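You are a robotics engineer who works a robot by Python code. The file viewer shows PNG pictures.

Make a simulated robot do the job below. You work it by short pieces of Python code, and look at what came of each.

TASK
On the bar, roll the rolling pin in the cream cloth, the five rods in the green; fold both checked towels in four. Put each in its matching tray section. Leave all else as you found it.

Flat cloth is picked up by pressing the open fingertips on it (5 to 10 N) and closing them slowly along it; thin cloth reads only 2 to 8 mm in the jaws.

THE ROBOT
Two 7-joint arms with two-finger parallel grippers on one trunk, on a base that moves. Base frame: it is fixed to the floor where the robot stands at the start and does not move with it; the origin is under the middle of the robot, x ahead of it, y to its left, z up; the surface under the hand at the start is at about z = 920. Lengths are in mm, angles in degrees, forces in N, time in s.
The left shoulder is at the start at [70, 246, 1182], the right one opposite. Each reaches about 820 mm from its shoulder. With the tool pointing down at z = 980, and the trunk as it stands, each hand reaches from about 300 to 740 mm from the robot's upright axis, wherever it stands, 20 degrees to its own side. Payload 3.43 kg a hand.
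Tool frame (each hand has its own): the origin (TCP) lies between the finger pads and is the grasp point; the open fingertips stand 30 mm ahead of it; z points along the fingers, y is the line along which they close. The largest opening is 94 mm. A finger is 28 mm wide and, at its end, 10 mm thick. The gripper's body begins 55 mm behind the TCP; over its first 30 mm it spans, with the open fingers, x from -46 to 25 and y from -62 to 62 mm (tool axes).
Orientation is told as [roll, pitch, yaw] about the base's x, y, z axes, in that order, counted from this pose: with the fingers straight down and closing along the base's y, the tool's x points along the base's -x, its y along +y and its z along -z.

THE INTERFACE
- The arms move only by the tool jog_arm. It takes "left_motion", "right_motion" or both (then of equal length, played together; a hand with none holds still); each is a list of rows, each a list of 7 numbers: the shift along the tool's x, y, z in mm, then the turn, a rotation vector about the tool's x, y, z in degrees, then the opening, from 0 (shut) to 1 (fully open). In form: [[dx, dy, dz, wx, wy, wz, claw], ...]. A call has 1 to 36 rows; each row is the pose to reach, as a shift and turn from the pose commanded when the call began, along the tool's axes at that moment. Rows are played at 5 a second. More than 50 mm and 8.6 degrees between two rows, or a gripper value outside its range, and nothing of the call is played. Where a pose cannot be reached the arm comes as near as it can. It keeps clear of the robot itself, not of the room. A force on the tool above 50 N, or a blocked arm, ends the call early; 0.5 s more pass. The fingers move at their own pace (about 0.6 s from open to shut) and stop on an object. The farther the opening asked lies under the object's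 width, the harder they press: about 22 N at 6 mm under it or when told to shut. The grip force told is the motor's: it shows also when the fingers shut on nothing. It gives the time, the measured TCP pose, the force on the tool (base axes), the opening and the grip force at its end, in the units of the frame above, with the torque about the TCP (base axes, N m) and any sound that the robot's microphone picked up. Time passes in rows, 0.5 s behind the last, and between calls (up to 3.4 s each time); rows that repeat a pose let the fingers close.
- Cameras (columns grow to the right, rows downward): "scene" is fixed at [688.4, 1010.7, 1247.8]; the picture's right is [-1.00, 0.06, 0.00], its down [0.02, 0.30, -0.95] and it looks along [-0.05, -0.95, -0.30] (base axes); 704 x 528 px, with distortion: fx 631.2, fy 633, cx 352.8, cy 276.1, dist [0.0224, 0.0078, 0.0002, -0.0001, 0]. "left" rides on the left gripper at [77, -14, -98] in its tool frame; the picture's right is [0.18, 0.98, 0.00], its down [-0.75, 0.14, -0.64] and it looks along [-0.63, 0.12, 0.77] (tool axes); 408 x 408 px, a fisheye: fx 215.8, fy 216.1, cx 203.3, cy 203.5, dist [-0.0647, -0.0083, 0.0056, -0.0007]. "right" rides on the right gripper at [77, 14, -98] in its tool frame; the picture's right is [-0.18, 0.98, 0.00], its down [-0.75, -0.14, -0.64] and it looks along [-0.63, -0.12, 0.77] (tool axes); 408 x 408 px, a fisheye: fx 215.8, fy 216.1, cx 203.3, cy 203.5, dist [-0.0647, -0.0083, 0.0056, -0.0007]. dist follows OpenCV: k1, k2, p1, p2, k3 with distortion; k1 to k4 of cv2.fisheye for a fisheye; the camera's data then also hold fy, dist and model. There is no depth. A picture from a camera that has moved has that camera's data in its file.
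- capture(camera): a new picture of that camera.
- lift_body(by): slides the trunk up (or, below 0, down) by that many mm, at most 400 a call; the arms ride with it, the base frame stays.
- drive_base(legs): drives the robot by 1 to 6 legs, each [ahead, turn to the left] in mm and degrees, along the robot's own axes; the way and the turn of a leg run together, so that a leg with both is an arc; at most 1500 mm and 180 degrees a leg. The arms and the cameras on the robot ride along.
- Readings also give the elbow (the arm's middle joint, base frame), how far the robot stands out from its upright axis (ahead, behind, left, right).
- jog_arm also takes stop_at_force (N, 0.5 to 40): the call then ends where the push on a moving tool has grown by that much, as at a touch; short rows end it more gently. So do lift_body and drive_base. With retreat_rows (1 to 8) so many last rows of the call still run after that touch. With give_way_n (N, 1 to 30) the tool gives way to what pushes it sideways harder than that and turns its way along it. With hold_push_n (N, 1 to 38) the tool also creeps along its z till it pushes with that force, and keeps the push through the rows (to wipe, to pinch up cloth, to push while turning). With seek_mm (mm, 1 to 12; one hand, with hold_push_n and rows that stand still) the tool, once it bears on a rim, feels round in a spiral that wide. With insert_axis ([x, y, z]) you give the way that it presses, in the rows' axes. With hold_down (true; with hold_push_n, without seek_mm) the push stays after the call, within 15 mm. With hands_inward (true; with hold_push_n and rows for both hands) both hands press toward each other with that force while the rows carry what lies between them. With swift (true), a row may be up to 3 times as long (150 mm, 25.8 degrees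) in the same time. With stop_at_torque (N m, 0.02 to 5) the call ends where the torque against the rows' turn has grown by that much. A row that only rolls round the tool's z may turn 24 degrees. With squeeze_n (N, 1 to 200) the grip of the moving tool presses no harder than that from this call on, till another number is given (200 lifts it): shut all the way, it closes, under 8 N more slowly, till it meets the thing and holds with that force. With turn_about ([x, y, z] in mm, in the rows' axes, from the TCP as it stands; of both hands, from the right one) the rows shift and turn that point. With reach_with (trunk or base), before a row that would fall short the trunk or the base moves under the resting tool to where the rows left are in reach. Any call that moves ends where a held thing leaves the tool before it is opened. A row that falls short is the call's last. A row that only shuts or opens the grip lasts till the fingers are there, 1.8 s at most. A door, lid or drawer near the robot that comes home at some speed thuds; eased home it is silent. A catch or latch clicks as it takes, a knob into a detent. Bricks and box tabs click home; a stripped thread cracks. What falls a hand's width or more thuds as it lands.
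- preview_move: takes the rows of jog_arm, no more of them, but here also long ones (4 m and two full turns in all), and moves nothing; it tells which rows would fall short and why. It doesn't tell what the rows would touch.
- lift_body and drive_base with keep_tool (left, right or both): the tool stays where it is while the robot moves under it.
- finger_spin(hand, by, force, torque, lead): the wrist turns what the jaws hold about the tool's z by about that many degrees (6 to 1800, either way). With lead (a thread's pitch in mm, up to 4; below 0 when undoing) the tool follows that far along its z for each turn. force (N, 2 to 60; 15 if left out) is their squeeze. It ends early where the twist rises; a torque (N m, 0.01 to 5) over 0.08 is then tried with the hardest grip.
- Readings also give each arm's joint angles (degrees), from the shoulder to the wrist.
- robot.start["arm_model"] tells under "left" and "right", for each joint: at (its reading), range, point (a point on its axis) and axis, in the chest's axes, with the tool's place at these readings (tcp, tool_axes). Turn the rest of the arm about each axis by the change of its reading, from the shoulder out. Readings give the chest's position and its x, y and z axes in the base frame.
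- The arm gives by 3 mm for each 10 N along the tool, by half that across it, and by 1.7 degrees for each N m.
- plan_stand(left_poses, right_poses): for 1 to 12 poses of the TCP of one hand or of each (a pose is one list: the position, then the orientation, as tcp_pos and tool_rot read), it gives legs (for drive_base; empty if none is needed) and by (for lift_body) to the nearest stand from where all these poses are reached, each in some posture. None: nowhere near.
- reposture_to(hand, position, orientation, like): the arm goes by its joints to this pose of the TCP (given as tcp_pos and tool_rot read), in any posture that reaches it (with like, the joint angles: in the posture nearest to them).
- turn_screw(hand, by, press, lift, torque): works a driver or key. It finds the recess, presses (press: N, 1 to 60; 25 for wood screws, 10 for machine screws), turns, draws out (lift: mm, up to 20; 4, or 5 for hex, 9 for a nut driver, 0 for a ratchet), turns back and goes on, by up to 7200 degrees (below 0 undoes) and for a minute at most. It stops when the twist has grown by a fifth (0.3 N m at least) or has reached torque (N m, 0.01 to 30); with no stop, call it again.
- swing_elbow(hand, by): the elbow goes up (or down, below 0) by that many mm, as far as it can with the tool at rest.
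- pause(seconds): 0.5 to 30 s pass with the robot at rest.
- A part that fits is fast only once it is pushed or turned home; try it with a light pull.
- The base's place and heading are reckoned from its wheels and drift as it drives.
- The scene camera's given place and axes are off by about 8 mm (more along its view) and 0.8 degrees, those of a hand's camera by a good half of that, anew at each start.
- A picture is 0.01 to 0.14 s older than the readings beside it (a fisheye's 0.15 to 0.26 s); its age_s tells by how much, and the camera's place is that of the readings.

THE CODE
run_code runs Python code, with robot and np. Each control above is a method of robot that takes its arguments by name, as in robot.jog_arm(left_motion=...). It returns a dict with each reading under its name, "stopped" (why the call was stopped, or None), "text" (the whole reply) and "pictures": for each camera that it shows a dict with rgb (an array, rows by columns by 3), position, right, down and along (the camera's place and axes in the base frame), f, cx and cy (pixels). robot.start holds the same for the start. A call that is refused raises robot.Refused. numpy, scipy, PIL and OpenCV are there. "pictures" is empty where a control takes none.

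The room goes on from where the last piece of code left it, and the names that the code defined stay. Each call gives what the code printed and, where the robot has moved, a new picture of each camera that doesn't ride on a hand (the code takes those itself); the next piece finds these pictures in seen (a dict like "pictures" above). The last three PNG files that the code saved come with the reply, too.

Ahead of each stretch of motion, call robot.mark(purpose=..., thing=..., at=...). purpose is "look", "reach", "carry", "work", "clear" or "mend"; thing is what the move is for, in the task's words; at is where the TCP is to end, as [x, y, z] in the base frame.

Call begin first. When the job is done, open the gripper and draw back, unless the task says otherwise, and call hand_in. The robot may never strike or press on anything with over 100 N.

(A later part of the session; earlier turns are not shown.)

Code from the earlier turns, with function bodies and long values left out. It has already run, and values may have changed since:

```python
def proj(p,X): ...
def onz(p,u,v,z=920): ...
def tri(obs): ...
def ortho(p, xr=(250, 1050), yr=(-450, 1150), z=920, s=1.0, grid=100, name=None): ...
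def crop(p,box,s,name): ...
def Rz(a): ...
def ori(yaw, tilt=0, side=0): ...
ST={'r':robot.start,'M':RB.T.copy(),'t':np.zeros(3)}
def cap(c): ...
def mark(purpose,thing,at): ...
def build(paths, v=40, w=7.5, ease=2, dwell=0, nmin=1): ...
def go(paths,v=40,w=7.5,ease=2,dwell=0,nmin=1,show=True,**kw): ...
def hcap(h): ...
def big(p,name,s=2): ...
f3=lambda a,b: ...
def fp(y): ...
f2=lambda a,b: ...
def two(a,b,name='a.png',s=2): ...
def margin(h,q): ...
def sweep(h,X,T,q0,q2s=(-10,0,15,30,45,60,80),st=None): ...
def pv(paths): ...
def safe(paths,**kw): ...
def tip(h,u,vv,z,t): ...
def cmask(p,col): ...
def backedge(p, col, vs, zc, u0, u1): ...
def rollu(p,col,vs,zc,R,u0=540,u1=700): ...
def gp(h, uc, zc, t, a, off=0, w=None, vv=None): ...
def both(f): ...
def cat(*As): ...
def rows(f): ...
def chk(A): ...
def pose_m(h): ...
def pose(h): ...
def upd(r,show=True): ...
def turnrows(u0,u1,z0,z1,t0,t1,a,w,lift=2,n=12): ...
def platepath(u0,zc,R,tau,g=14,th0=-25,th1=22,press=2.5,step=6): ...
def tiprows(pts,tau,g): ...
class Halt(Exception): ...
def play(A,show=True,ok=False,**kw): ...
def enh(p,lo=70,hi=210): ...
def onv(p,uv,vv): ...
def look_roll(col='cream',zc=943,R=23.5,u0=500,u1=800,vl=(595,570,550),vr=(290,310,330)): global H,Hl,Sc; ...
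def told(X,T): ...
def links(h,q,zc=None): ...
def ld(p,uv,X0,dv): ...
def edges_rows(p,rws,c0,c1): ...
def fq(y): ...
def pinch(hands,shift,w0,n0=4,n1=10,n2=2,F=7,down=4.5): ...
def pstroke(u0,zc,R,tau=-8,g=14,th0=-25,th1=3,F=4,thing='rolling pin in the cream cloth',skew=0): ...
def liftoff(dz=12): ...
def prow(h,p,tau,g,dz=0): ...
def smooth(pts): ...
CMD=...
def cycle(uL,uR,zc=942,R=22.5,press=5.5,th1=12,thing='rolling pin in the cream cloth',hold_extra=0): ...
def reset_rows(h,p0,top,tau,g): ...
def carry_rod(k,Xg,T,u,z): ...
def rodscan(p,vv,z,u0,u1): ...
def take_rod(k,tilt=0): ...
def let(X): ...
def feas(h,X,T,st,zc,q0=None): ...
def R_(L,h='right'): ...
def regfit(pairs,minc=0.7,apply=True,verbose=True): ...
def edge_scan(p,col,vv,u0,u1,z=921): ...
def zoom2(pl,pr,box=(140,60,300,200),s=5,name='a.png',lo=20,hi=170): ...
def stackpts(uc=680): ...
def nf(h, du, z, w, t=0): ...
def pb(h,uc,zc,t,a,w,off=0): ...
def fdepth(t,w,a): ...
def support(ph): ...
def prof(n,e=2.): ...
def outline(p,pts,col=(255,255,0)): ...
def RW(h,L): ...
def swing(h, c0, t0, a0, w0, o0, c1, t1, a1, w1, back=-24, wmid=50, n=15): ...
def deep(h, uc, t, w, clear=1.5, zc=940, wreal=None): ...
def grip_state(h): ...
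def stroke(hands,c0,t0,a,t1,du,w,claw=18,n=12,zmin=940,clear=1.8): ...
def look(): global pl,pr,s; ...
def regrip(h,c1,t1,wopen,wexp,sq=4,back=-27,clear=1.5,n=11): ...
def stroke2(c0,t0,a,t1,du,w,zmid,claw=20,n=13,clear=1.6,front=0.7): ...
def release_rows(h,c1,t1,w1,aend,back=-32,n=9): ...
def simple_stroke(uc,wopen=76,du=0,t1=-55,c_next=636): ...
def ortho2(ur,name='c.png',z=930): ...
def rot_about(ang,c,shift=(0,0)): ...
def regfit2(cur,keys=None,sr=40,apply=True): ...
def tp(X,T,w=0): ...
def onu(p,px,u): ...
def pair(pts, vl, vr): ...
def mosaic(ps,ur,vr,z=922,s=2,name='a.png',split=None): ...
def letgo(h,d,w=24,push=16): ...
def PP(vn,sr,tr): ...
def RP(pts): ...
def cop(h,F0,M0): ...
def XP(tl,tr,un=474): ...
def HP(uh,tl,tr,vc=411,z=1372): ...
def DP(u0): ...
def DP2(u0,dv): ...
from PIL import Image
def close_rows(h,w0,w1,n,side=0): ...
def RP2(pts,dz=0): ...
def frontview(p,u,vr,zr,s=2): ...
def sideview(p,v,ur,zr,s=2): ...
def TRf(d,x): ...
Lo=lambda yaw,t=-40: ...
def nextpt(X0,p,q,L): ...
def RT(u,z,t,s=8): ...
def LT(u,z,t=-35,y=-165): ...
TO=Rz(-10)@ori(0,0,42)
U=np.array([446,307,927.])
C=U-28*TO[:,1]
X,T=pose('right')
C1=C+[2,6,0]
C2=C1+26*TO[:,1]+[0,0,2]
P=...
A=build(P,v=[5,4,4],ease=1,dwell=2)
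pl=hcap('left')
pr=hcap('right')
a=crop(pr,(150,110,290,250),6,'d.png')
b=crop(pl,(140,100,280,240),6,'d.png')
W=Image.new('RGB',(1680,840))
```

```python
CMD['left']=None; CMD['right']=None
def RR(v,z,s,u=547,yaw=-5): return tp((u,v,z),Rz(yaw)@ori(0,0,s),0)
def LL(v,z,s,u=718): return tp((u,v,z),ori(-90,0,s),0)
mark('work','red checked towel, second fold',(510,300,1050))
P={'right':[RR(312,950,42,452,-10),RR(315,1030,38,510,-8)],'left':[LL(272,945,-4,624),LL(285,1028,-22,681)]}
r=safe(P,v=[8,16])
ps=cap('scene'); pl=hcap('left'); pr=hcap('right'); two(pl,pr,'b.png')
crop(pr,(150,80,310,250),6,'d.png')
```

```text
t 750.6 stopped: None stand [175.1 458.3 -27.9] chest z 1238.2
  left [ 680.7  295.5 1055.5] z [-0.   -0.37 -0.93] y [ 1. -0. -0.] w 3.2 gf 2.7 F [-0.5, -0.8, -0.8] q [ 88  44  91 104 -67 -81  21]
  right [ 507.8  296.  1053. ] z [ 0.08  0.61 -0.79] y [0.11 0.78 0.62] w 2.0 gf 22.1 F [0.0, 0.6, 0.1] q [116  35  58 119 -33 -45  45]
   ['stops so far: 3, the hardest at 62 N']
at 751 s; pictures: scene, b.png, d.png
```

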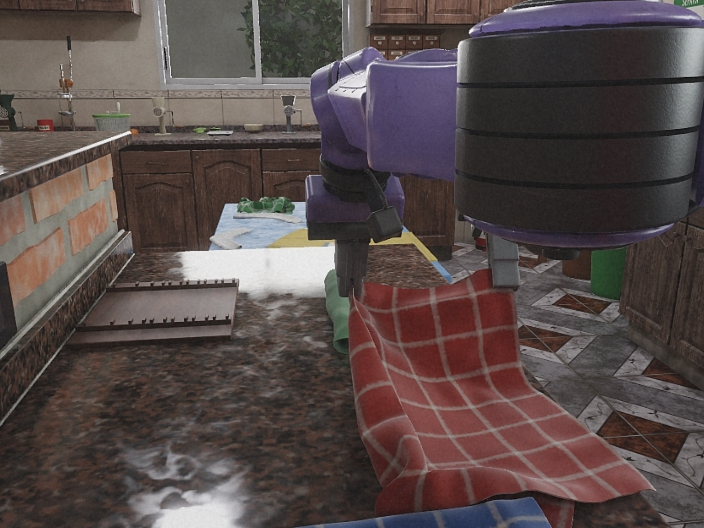

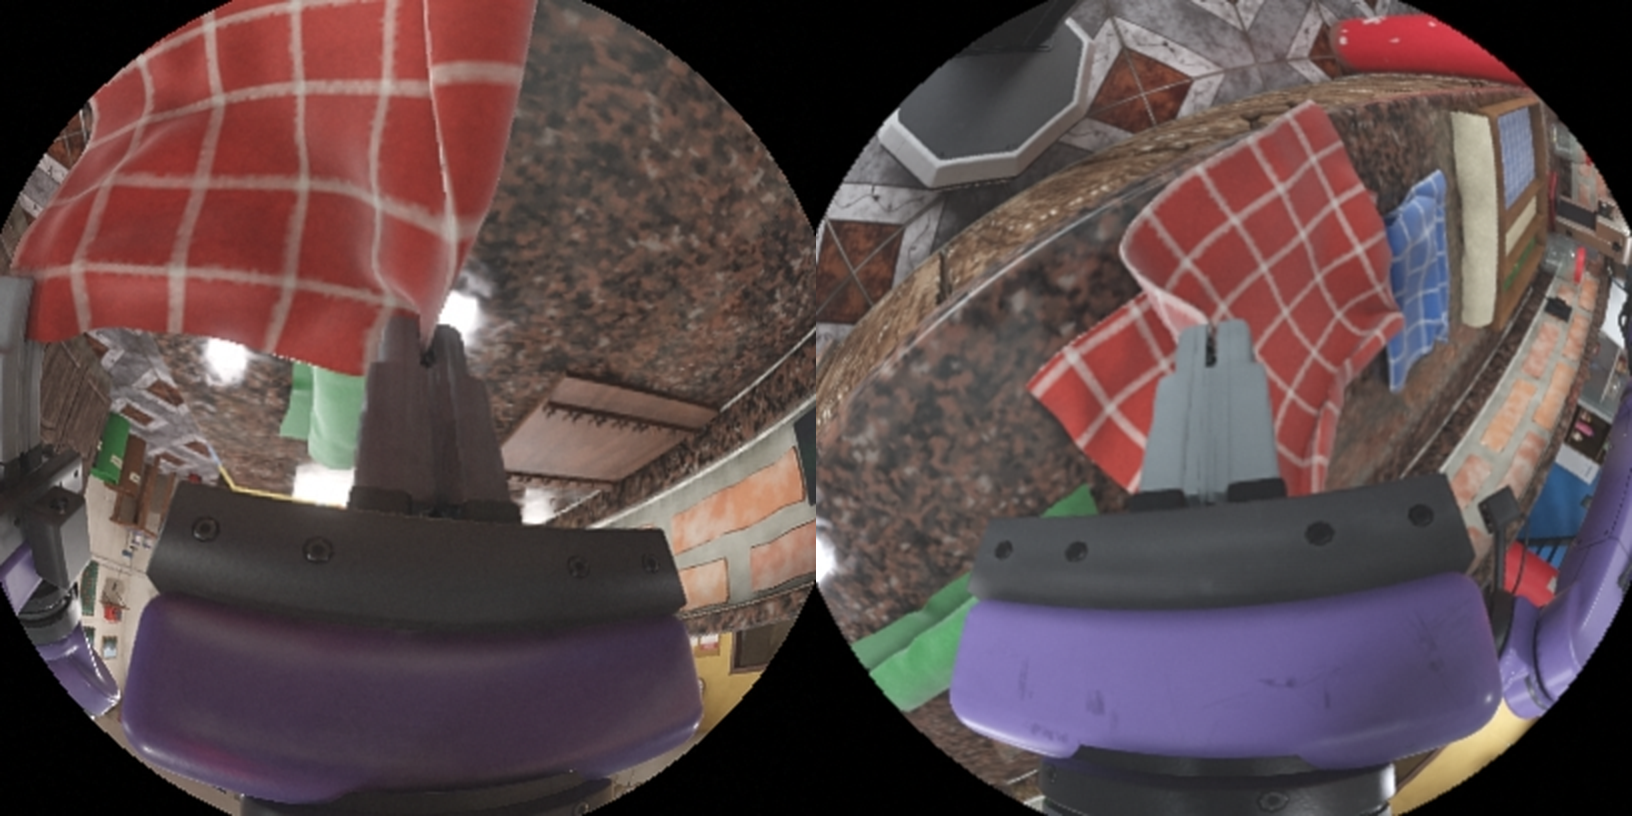

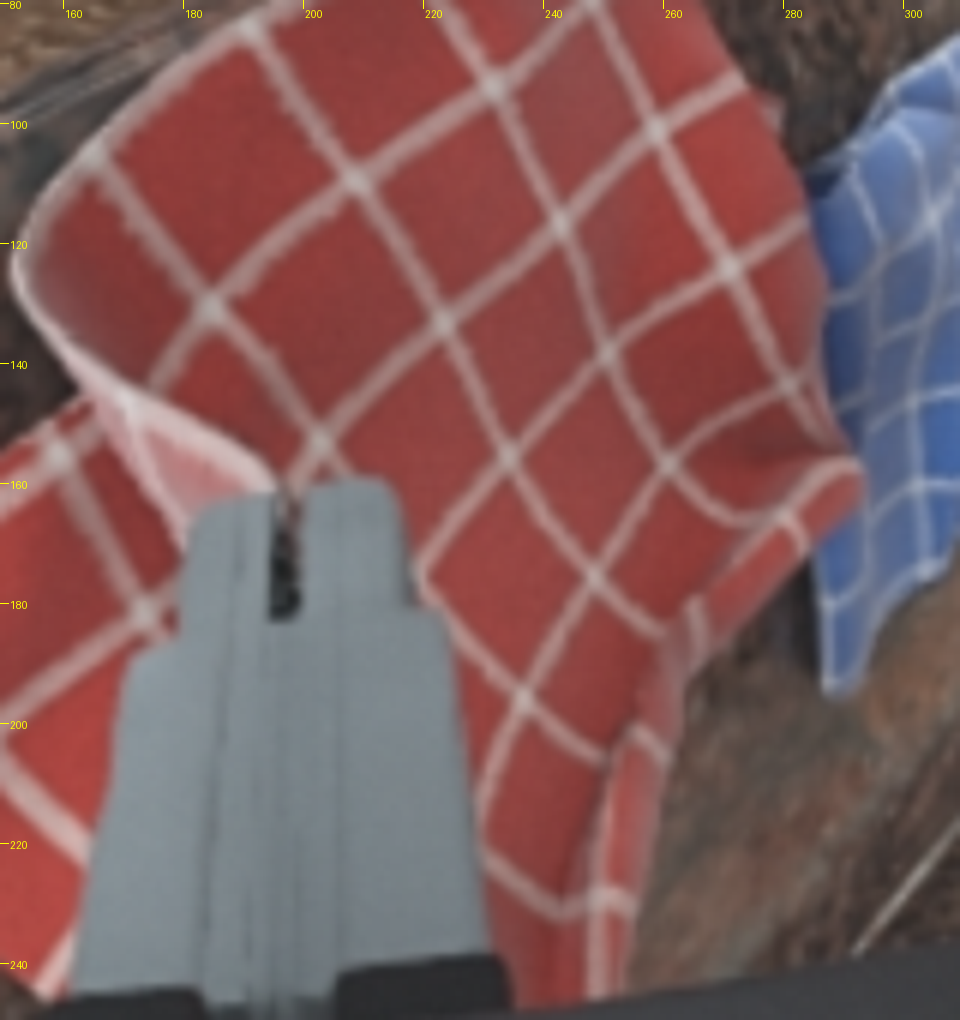

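```python
crop(pr,(90,130,200,260),8,'d.png')
a=ortho(pr,(480,700),(200,400),z=922,s=4,grid=20); a.save('a.png')
PR0=pr
```

```text
at 751 s; pictures: d.png, a.png
```

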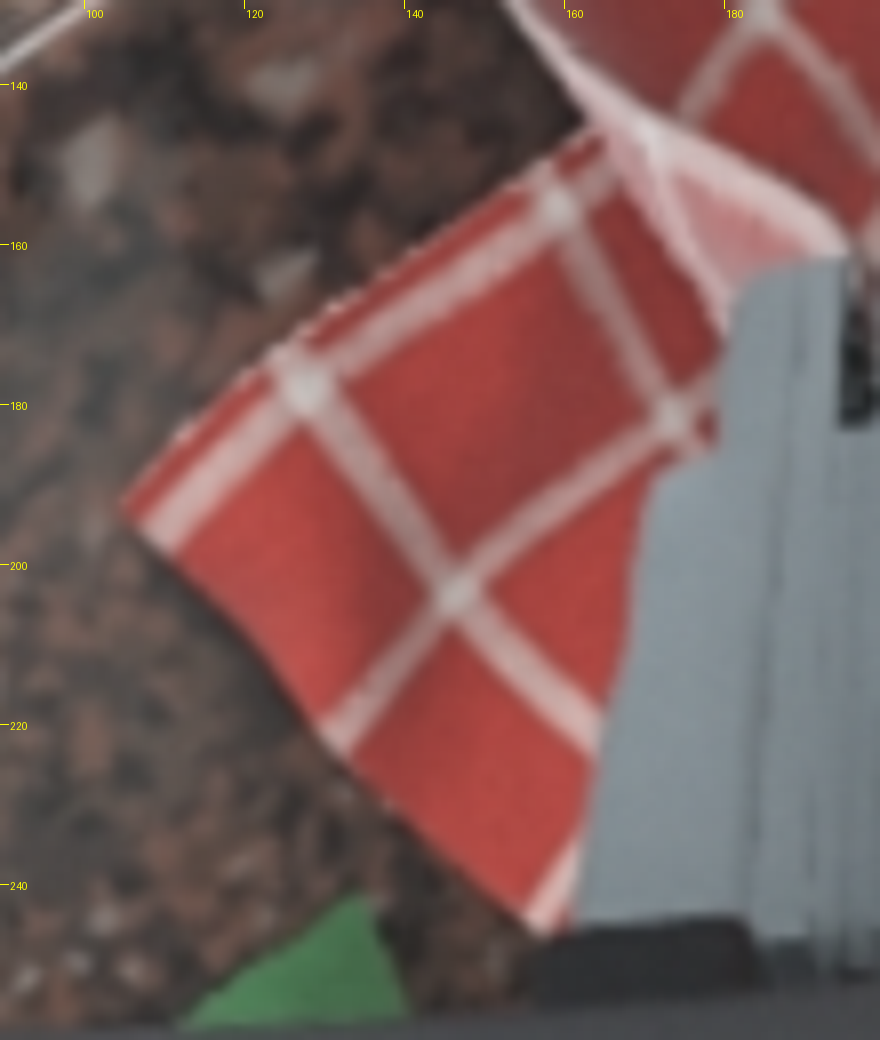

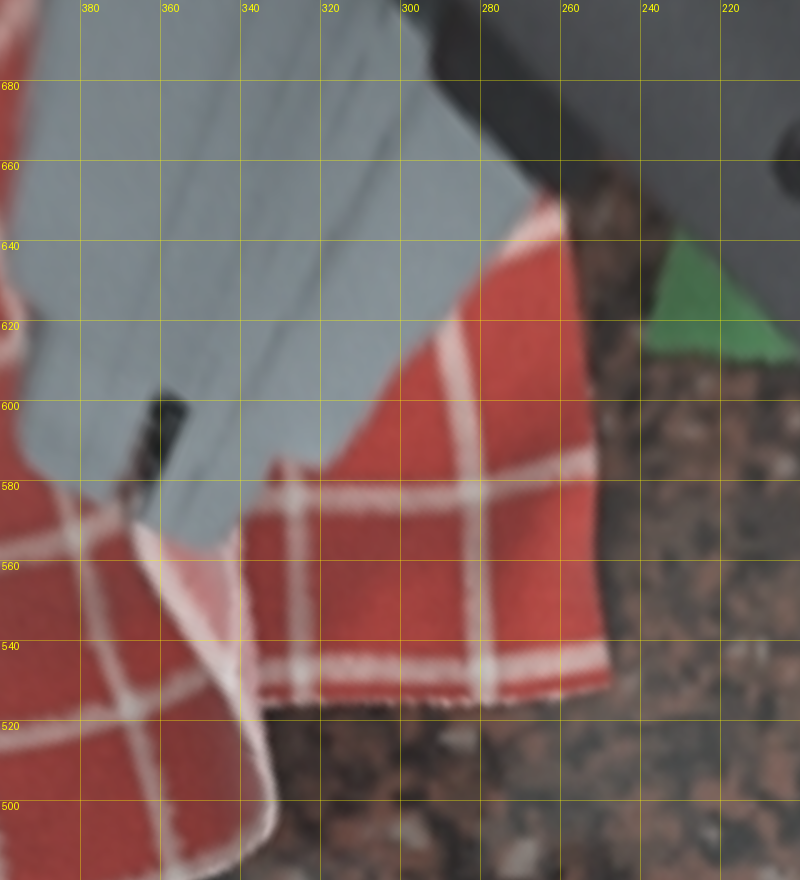

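```python
mark('mend','red checked towel, open corners',(525,262,975))
P={'right':[RR(300,985,44,520,-4),RR(285,952,48,533,0)],'left':[LL(285,1048,-24,662),LL(283,1064,-25,634)]}
r=safe(P,v=12)
ps=cap('scene'); pl=hcap('left'); pr=hcap('right'); two(pl,pr,'b.png')
a=ortho(pr,(480,700),(200,400),z=922,s=4,grid=20); a.save('a.png')
```

```text
t 753.0 stopped: None stand [175.1 458.3 -27.9] chest z 1236.5
  left [ 634.1  295.7 1090.5] z [-0.01 -0.43 -0.9 ] y [ 1.    0.   -0.01] w 3.2 gf 3.1 F [0.3, -0.9, -0.8] q [ 91  47  93 114 -67 -80  29]
  right [532.4 263.  972.6] z [ 0.    0.74 -0.67] y [0.   0.67 0.74] w 2.0 gf 21.9 F [-0.5, 1.3, 1.6] q [ 94  37  63 102 -24 -54  20]
   ['stops so far: 3, the hardest at 62 N']
at 753 s; pictures: scene, b.png, a.png
```

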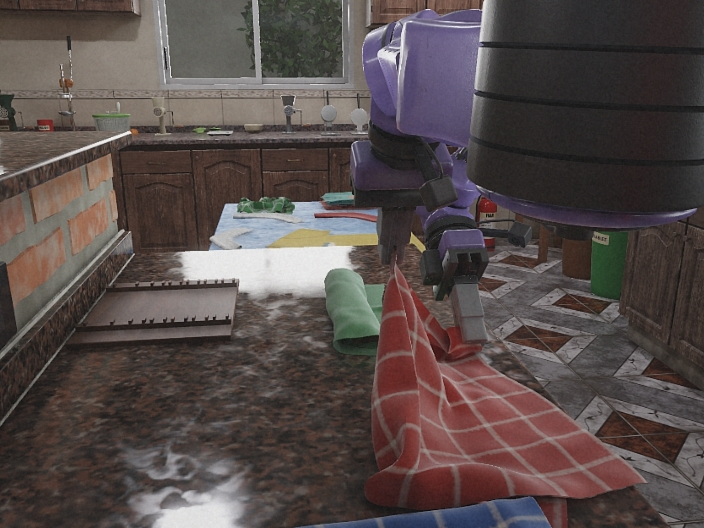

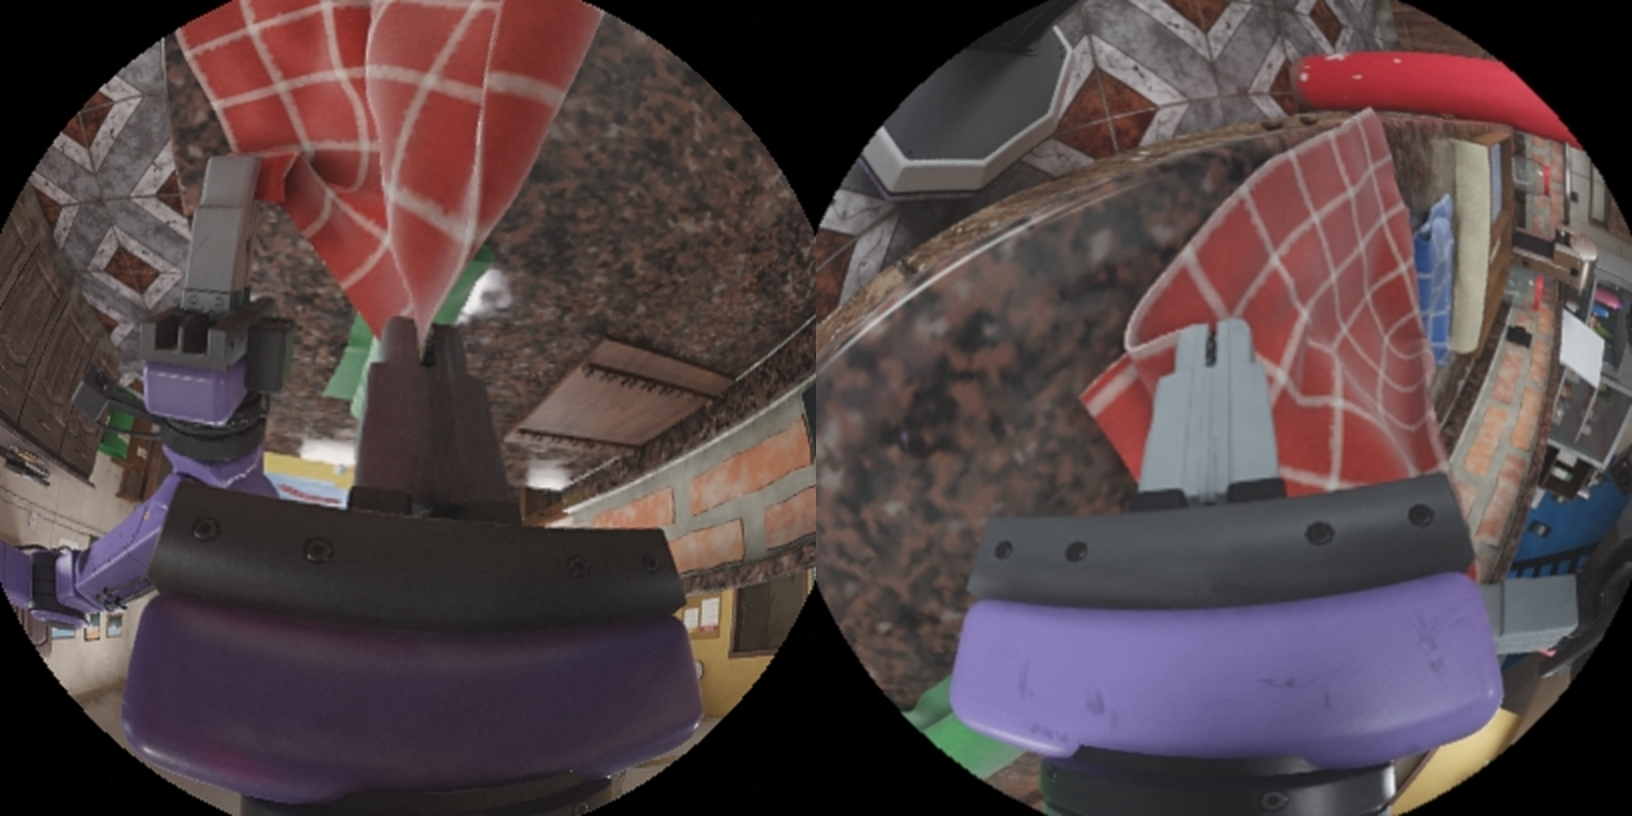

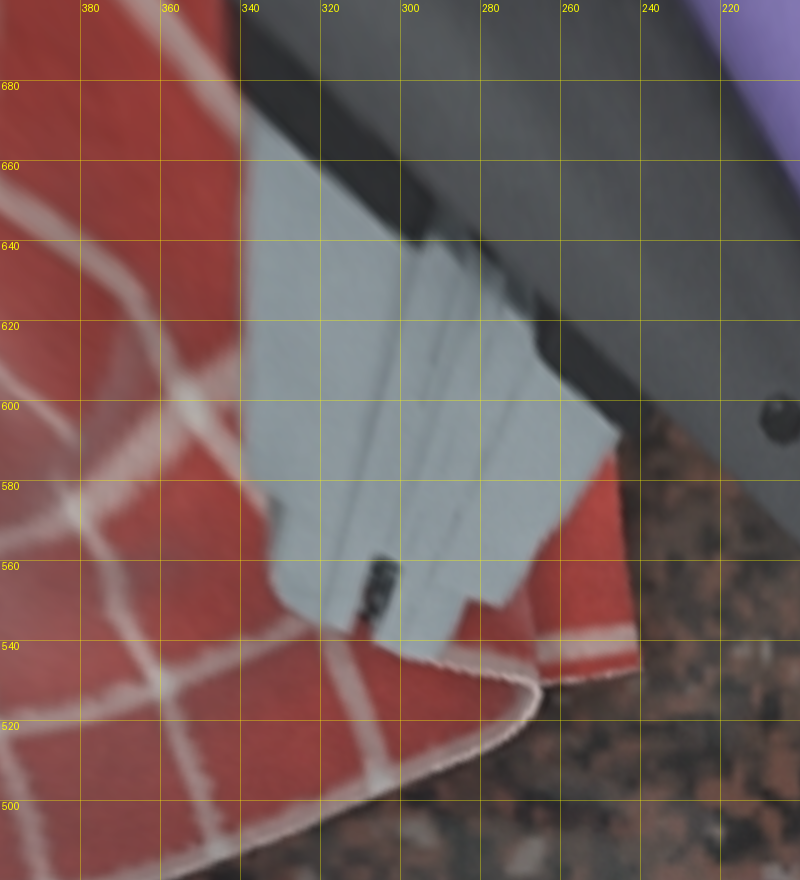

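```python
P={'right':[RR(255,962,48,533,0),RR(215,952,50,535,0)],'left':[LL(250,1065,-25,634),LL(212,1066,-25,634)]}
r=safe(P,v=12)
ps=cap('scene'); pl=hcap('left'); pr=hcap('right'); two(pl,pr,'b.png')
a=ortho(pr,(460,680),(140,340),z=922,s=4,grid=20); a.save('a.png')
```

```text
t 755.7 stopped: None stand [175.1 458.3 -27.9] chest z 1238.6
  left [ 634.8  225.5 1092.9] z [ 0.   -0.42 -0.91] y [ 1. -0.  0.] w 3.2 gf 3.3 F [-0.3, 0.2, -1.5] q [ 92  33  92 102 -68 -81  30]
  right [535.6 192.1 971. ] z [ 0.    0.77 -0.64] y [-0.    0.64  0.77] w 2.0 gf 22.3 F [-0.2, 1.8, 1.3] q [ 91  43  66  95 -17 -66  14]
   ['stops so far: 3, the hardest at 62 N']
at 756 s; pictures: scene, b.png, a.png
```

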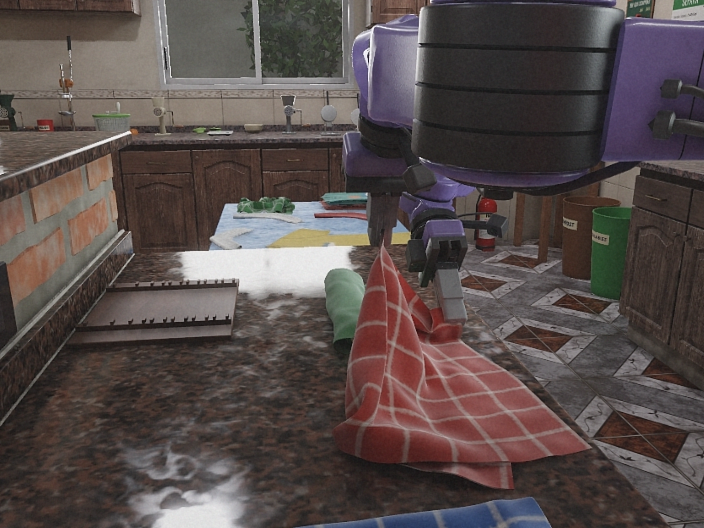

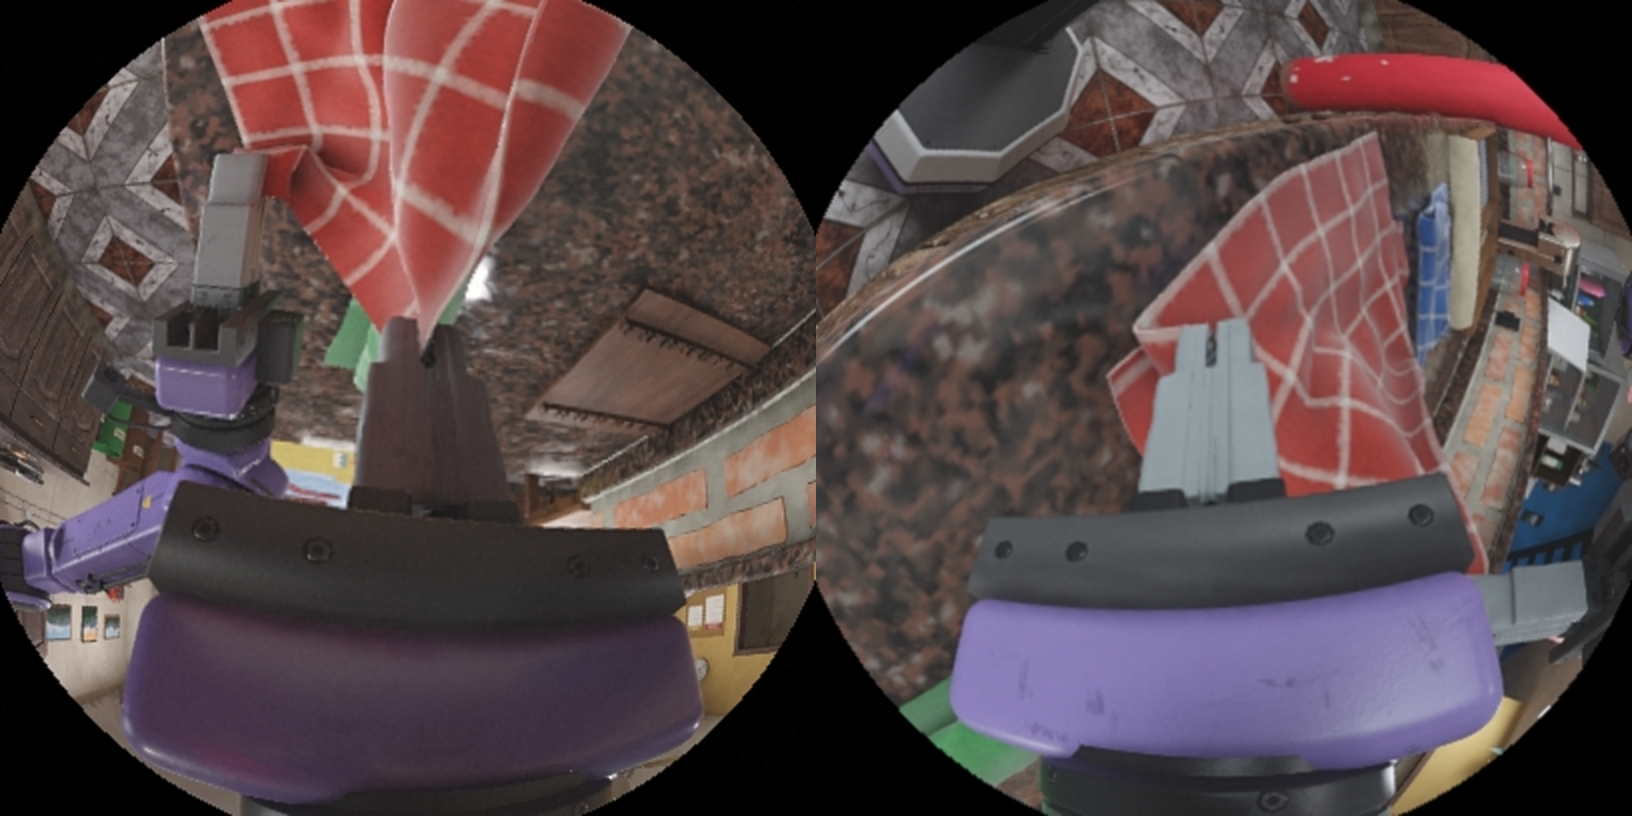

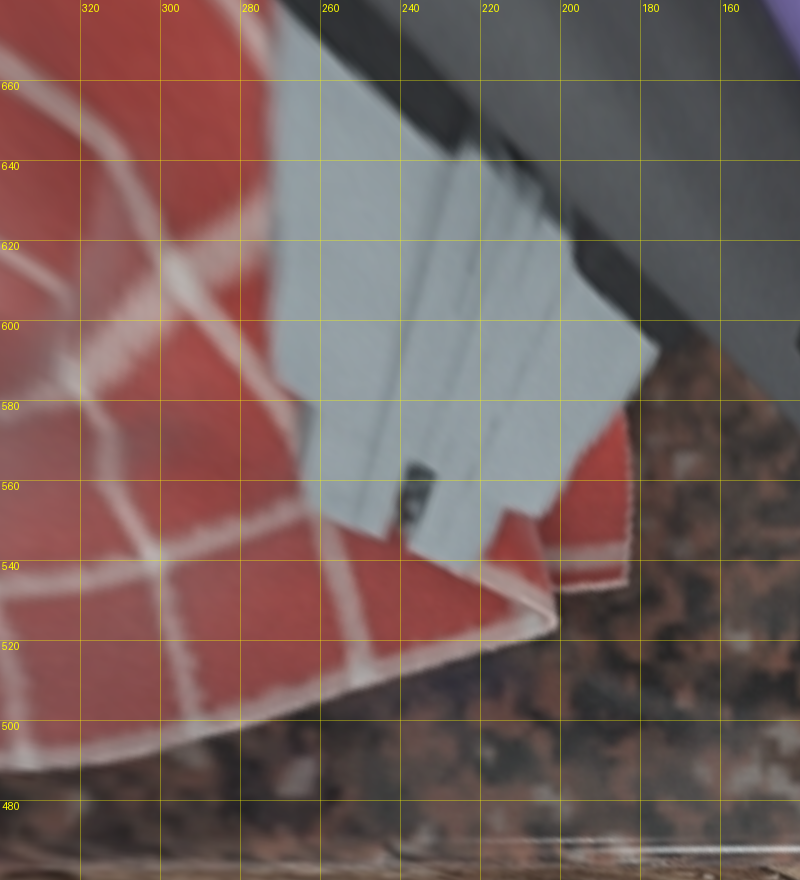

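```python
X,T=pose('right'); tip=X+30*T[:,2]
T2=ori(0,-25,52)
r=safe({'right':[tp(tip+[0,0,-6]+8*T[:,1],T,18),tp(tip+[0,-22,2]+12*T[:,1],T,30),tp((555,150,975),T2,56)]},v=[5,9,16],dwell=1)
ps=cap('scene'); pl=hcap('left'); pr=hcap('right'); two(pl,pr,'b.png')
a=crop(pr,(150,90,330,270),5,'d.png'); b=crop(pl,(70,20,250,200),5,'d.png')
W=Image.new('RGB',(1800,900)); W.paste(b,(0,0)); W.paste(a,(900,0)); W.save('d.png')
```

```text
t 758.4 stopped: None stand [175.1 458.3 -27.9] chest z 1237.8
  left [ 634.5  224.7 1093.4] z [ 0.   -0.42 -0.91] y [ 1. -0.  0.] w 3.2 gf 3.0 F [-0.1, -0.2, -1.1] q [ 92  32  92 101 -68 -81  30]
  right [547.3 126.1 991.7] z [ 0.26  0.79 -0.56] y [-0.33  0.61  0.72] w 57.0 gf 0.0 F [-0.4, 1.2, 0.6] q [ 84  55  76  96 -18 -62 -13]
   ['stops so far: 3, the hardest at 62 N']
at 758 s; pictures: scene, b.png, d.png
```

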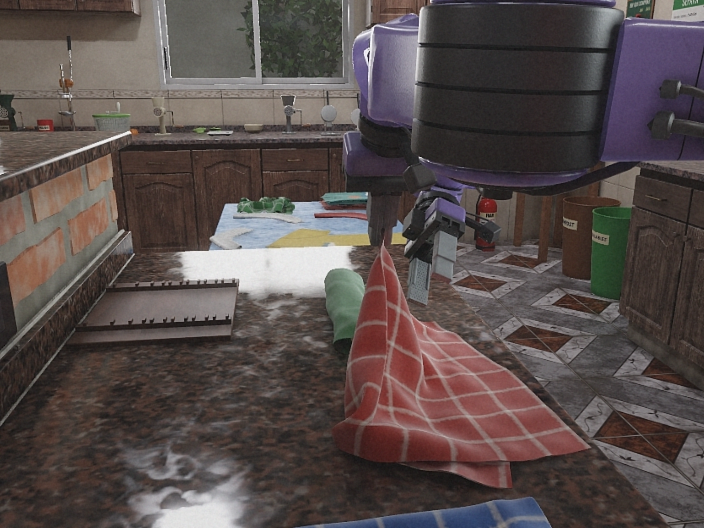

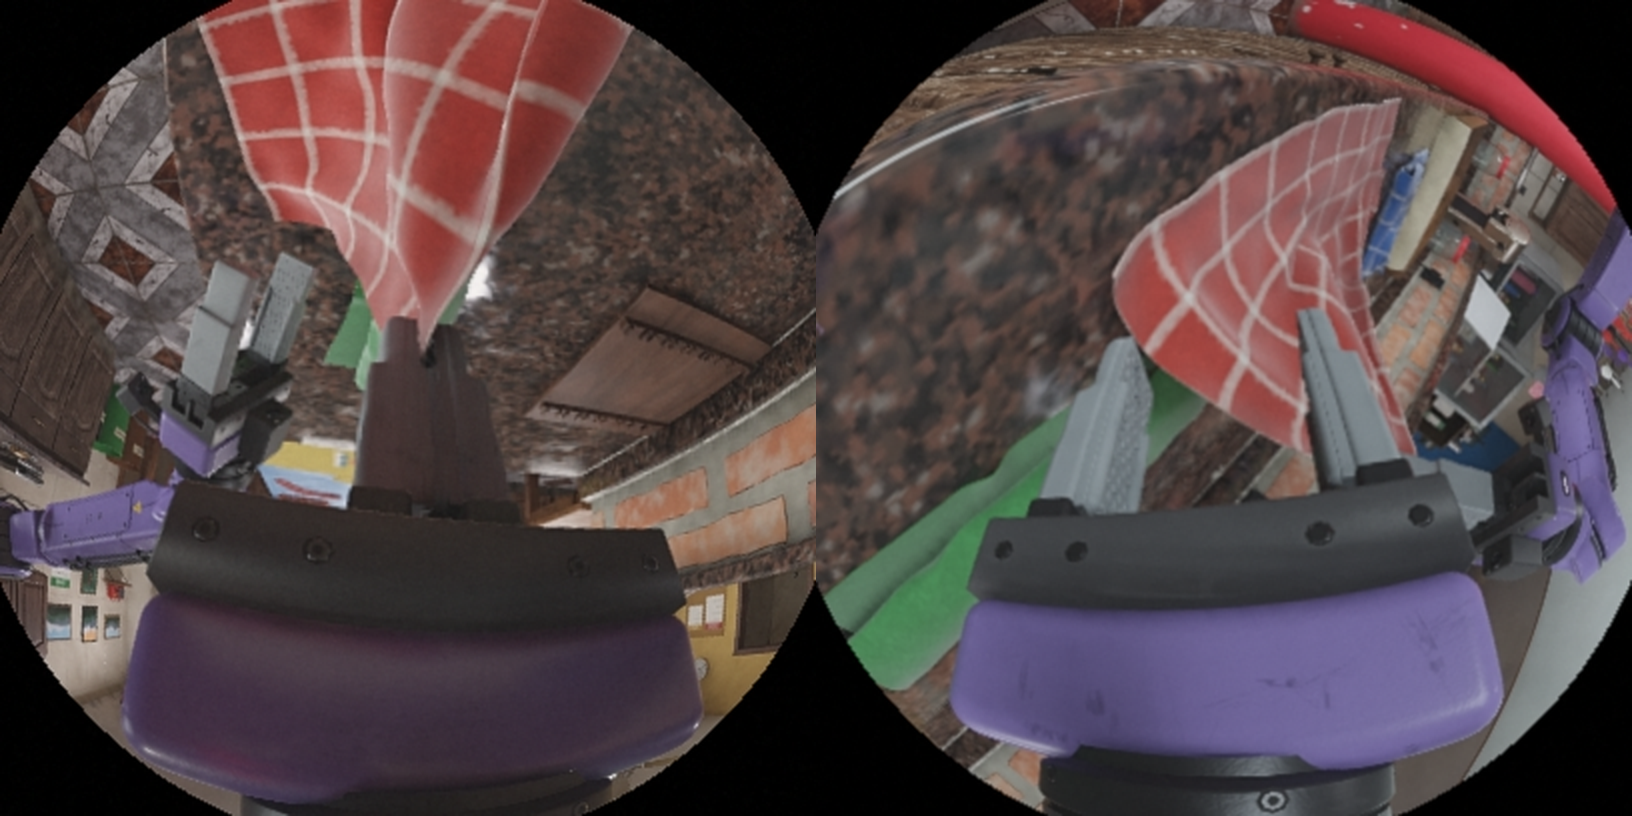

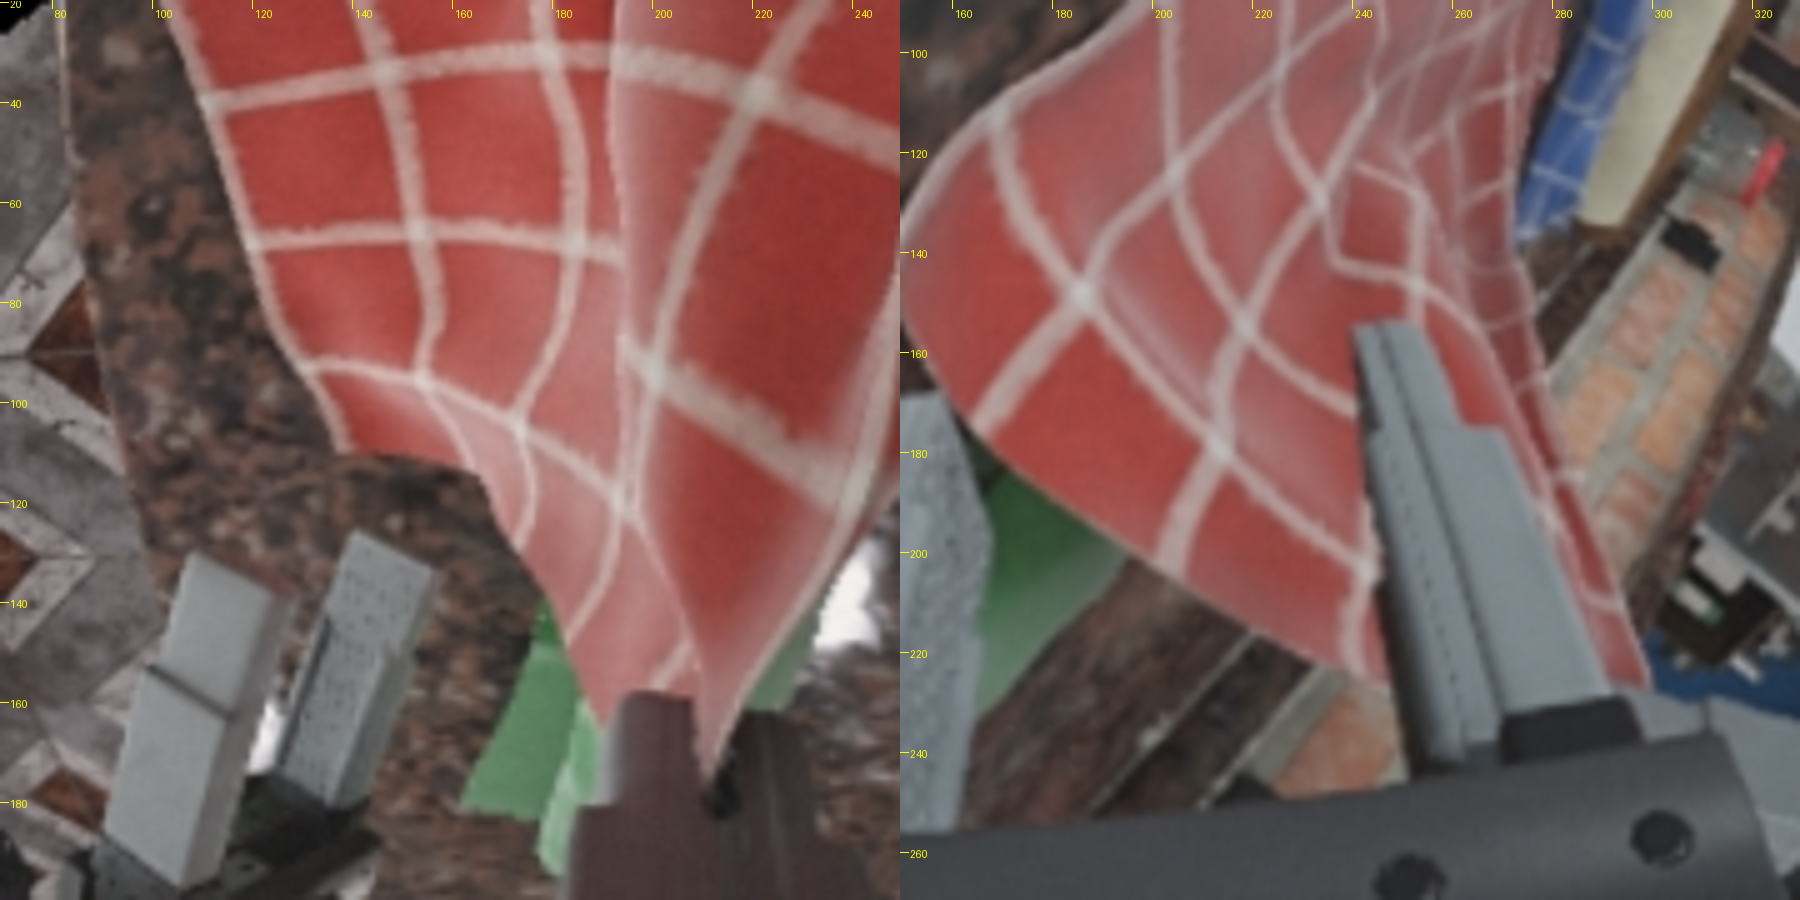

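```python
for n,o in {'C':[(pr,149,137),(pl,137,110)],'S2':[(pr,166,176),(pl,165,114)],'S3':[(pr,203,205),(pl,173,129)],'S4':[(pr,241,224),(pl,184,147)],'s1b':[(pr,169,113),(pl,131,93)],'s1S2':[(pr,186,148),(pl,154,95)],'s1S3':[(pr,214,179),(pl,174,106)],'s2S2':[(pr,204,124),(pl,153,66)],'s2S3':[(pr,218,155),(pl,185,68)]}.items():
    X,e=tri(o); print(n,np.round(X),np.round(e,1).tolist())
print(np.round(proj(pr,np.array([534,183,922.])),1), pr['position'])
crop(pr,(135,110,215,210),10,'d.png')
```

```text
C [544. 141. 927.] [[-0.3, 1.1], [-0.4, -0.4]]
S2 [586. 150. 939.] [[-0.1, 1.0], [-0.4, -0.6]]
S3 [602. 161. 977.] [[0.0, -0.3], [0.1, 0.2]]
S4 [ 617.  179. 1015.] [[0.1, 0.8], [-0.3, -0.8]]
s1b [535. 167. 922.] [[-0.2, 0.5], [-0.3, -0.2]]
s1S2 [570. 178. 937.] [[-0.1, 0.4], [-0.2, -0.2]]
s1S3 [599. 190. 968.] [[-0.2, 1.2], [-0.6, -0.9]]
s2S2 [565. 216. 927.] [[-0.2, 0.4], [-0.3, -0.2]]
s2S3 [603. 228. 947.] [[-0.1, 0.4], [-0.3, -0.3]]
[182.1 106.7] [ 442.46   54.99 1023.7 ]
at 758 s; pictures: d.png
```

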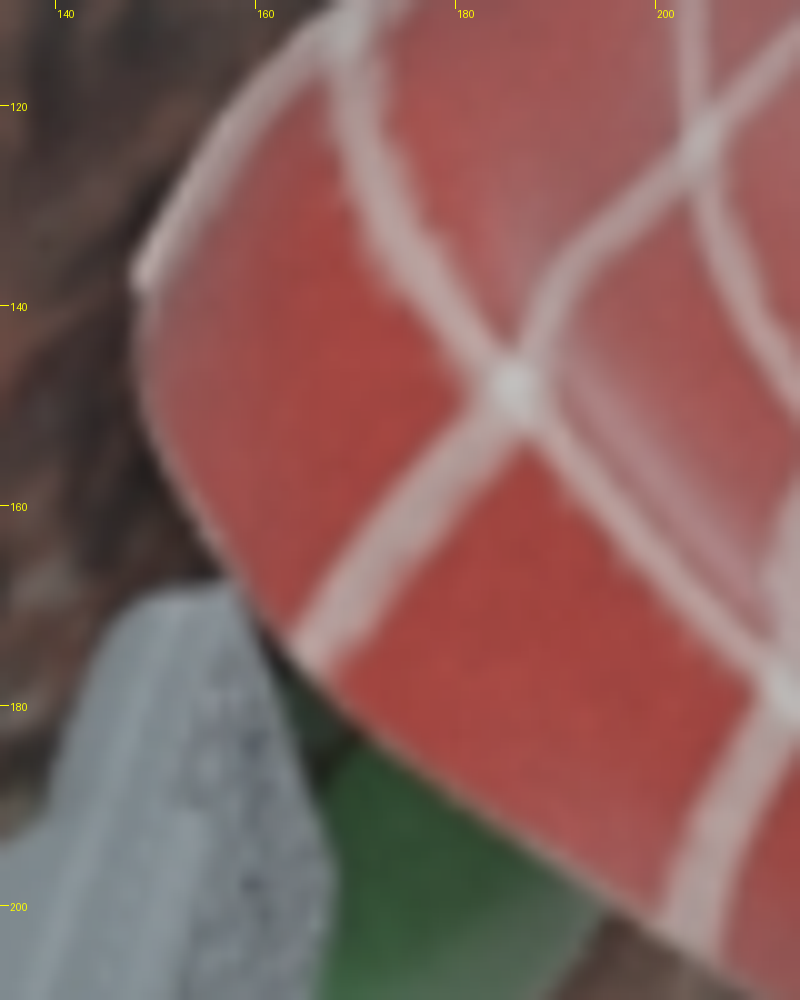

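```python
a=ortho(ps,(440,700),(120,520),z=922,s=3,grid=20); a.save('a.png')
TP=ori(0,0,6)
P={'right':[tp((520,175,1000),ori(0,-12,35),30),tp((500,300,985),ori(0,0,14),10),tp((505,362,940),TP,8),tp((505,366,926),TP,8)]}
print(pv(P), pv({'right':[tp((500,410,921),TP,8)]}))
```

```text
every row is in reach every row is in reach
at 758 s; pictures: scene, a.png
```

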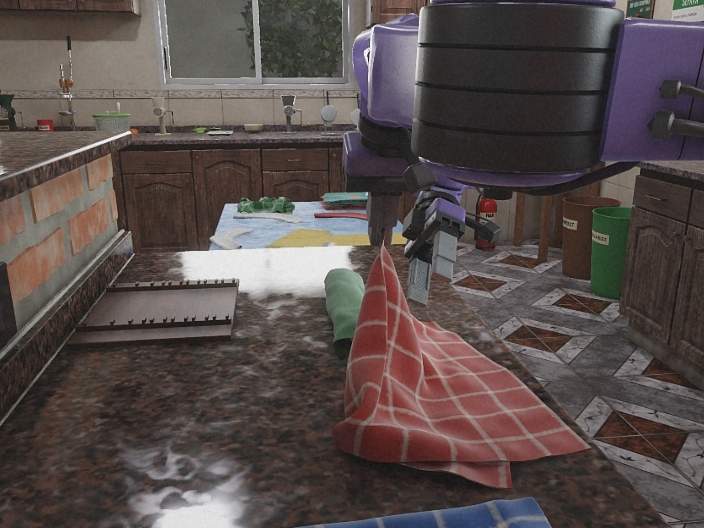

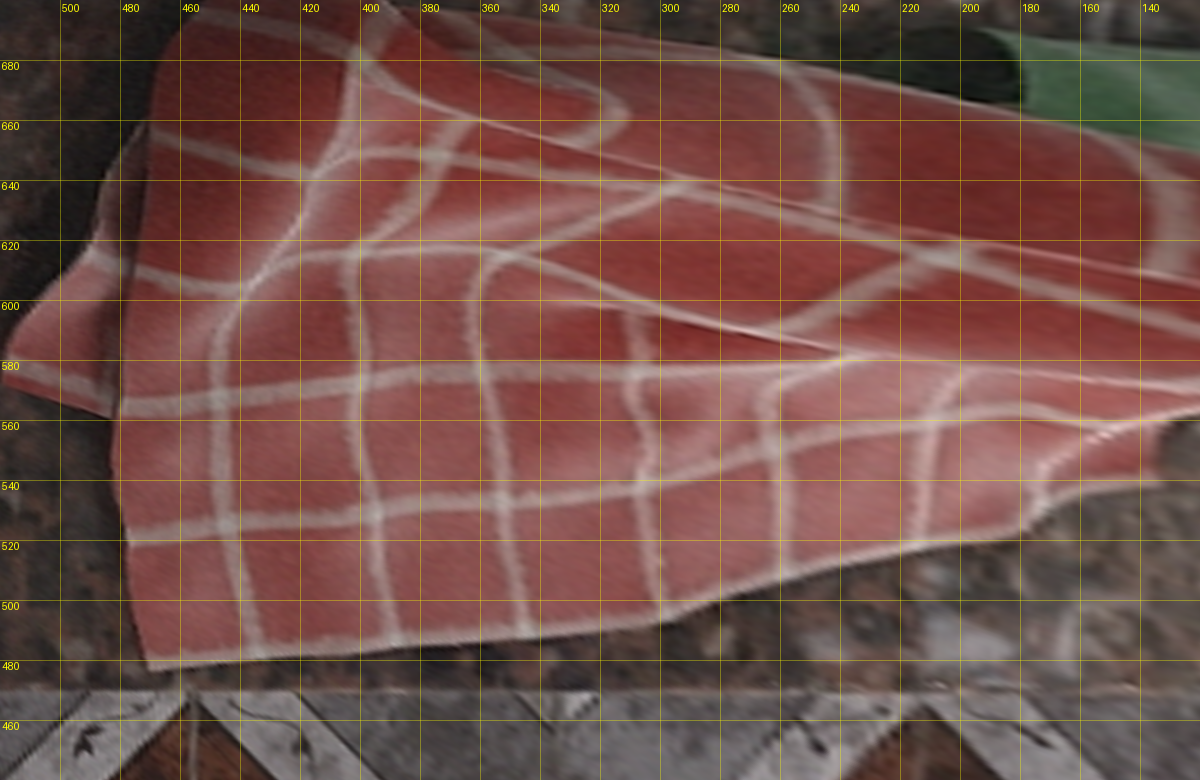

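```python
TP=ori(0,0,3)
mark('mend','red checked towel, top layer',(508,370,950))
P={'right':[tp((520,180,995),ori(0,-10,32),30),tp((506,290,965),ori(0,0,10),10),tp((508,328,930),TP,8),tp((508,330,920.3),TP,8)]}
r=safe(P,v=[28,28,18,5],show=False); print(ST['r']['right_ft_force'])
r=safe({'right':[tp((508,370,920.2),TP,8)]},v=8)
ps=cap('scene'); pl=hcap('left'); pr=hcap('right'); two(pl,pr,'b.png')
a=ortho(pl,(480,640),(110,290),z=922,s=5,grid=20); a.save('a.png')
```

```text
['stops so far: 3, the hardest at 62 N']
[-0.6, -0.6, 6.5]
t 763.7 stopped: None stand [175.1 458.3 -27.9] chest z 1237.3
  left [ 634.   224.6 1093.5] z [ 0.   -0.42 -0.91] y [1. 0. 0.] w 3.2 gf 3.3 F [-0.8, 0.1, -1.0] q [ 92  32  92 101 -68 -81  30]
  right [508.8 368.4 952.1] z [ 0.    0.05 -1.  ] y [0.   1.   0.05] w 8.0 gf 0.5 F [0.5, -2.1, 5.9] q [115  -4  56 106 -54 -57  82]
   ['stops so far: 3, the hardest at 62 N']
at 764 s; pictures: scene, b.png, a.png
```

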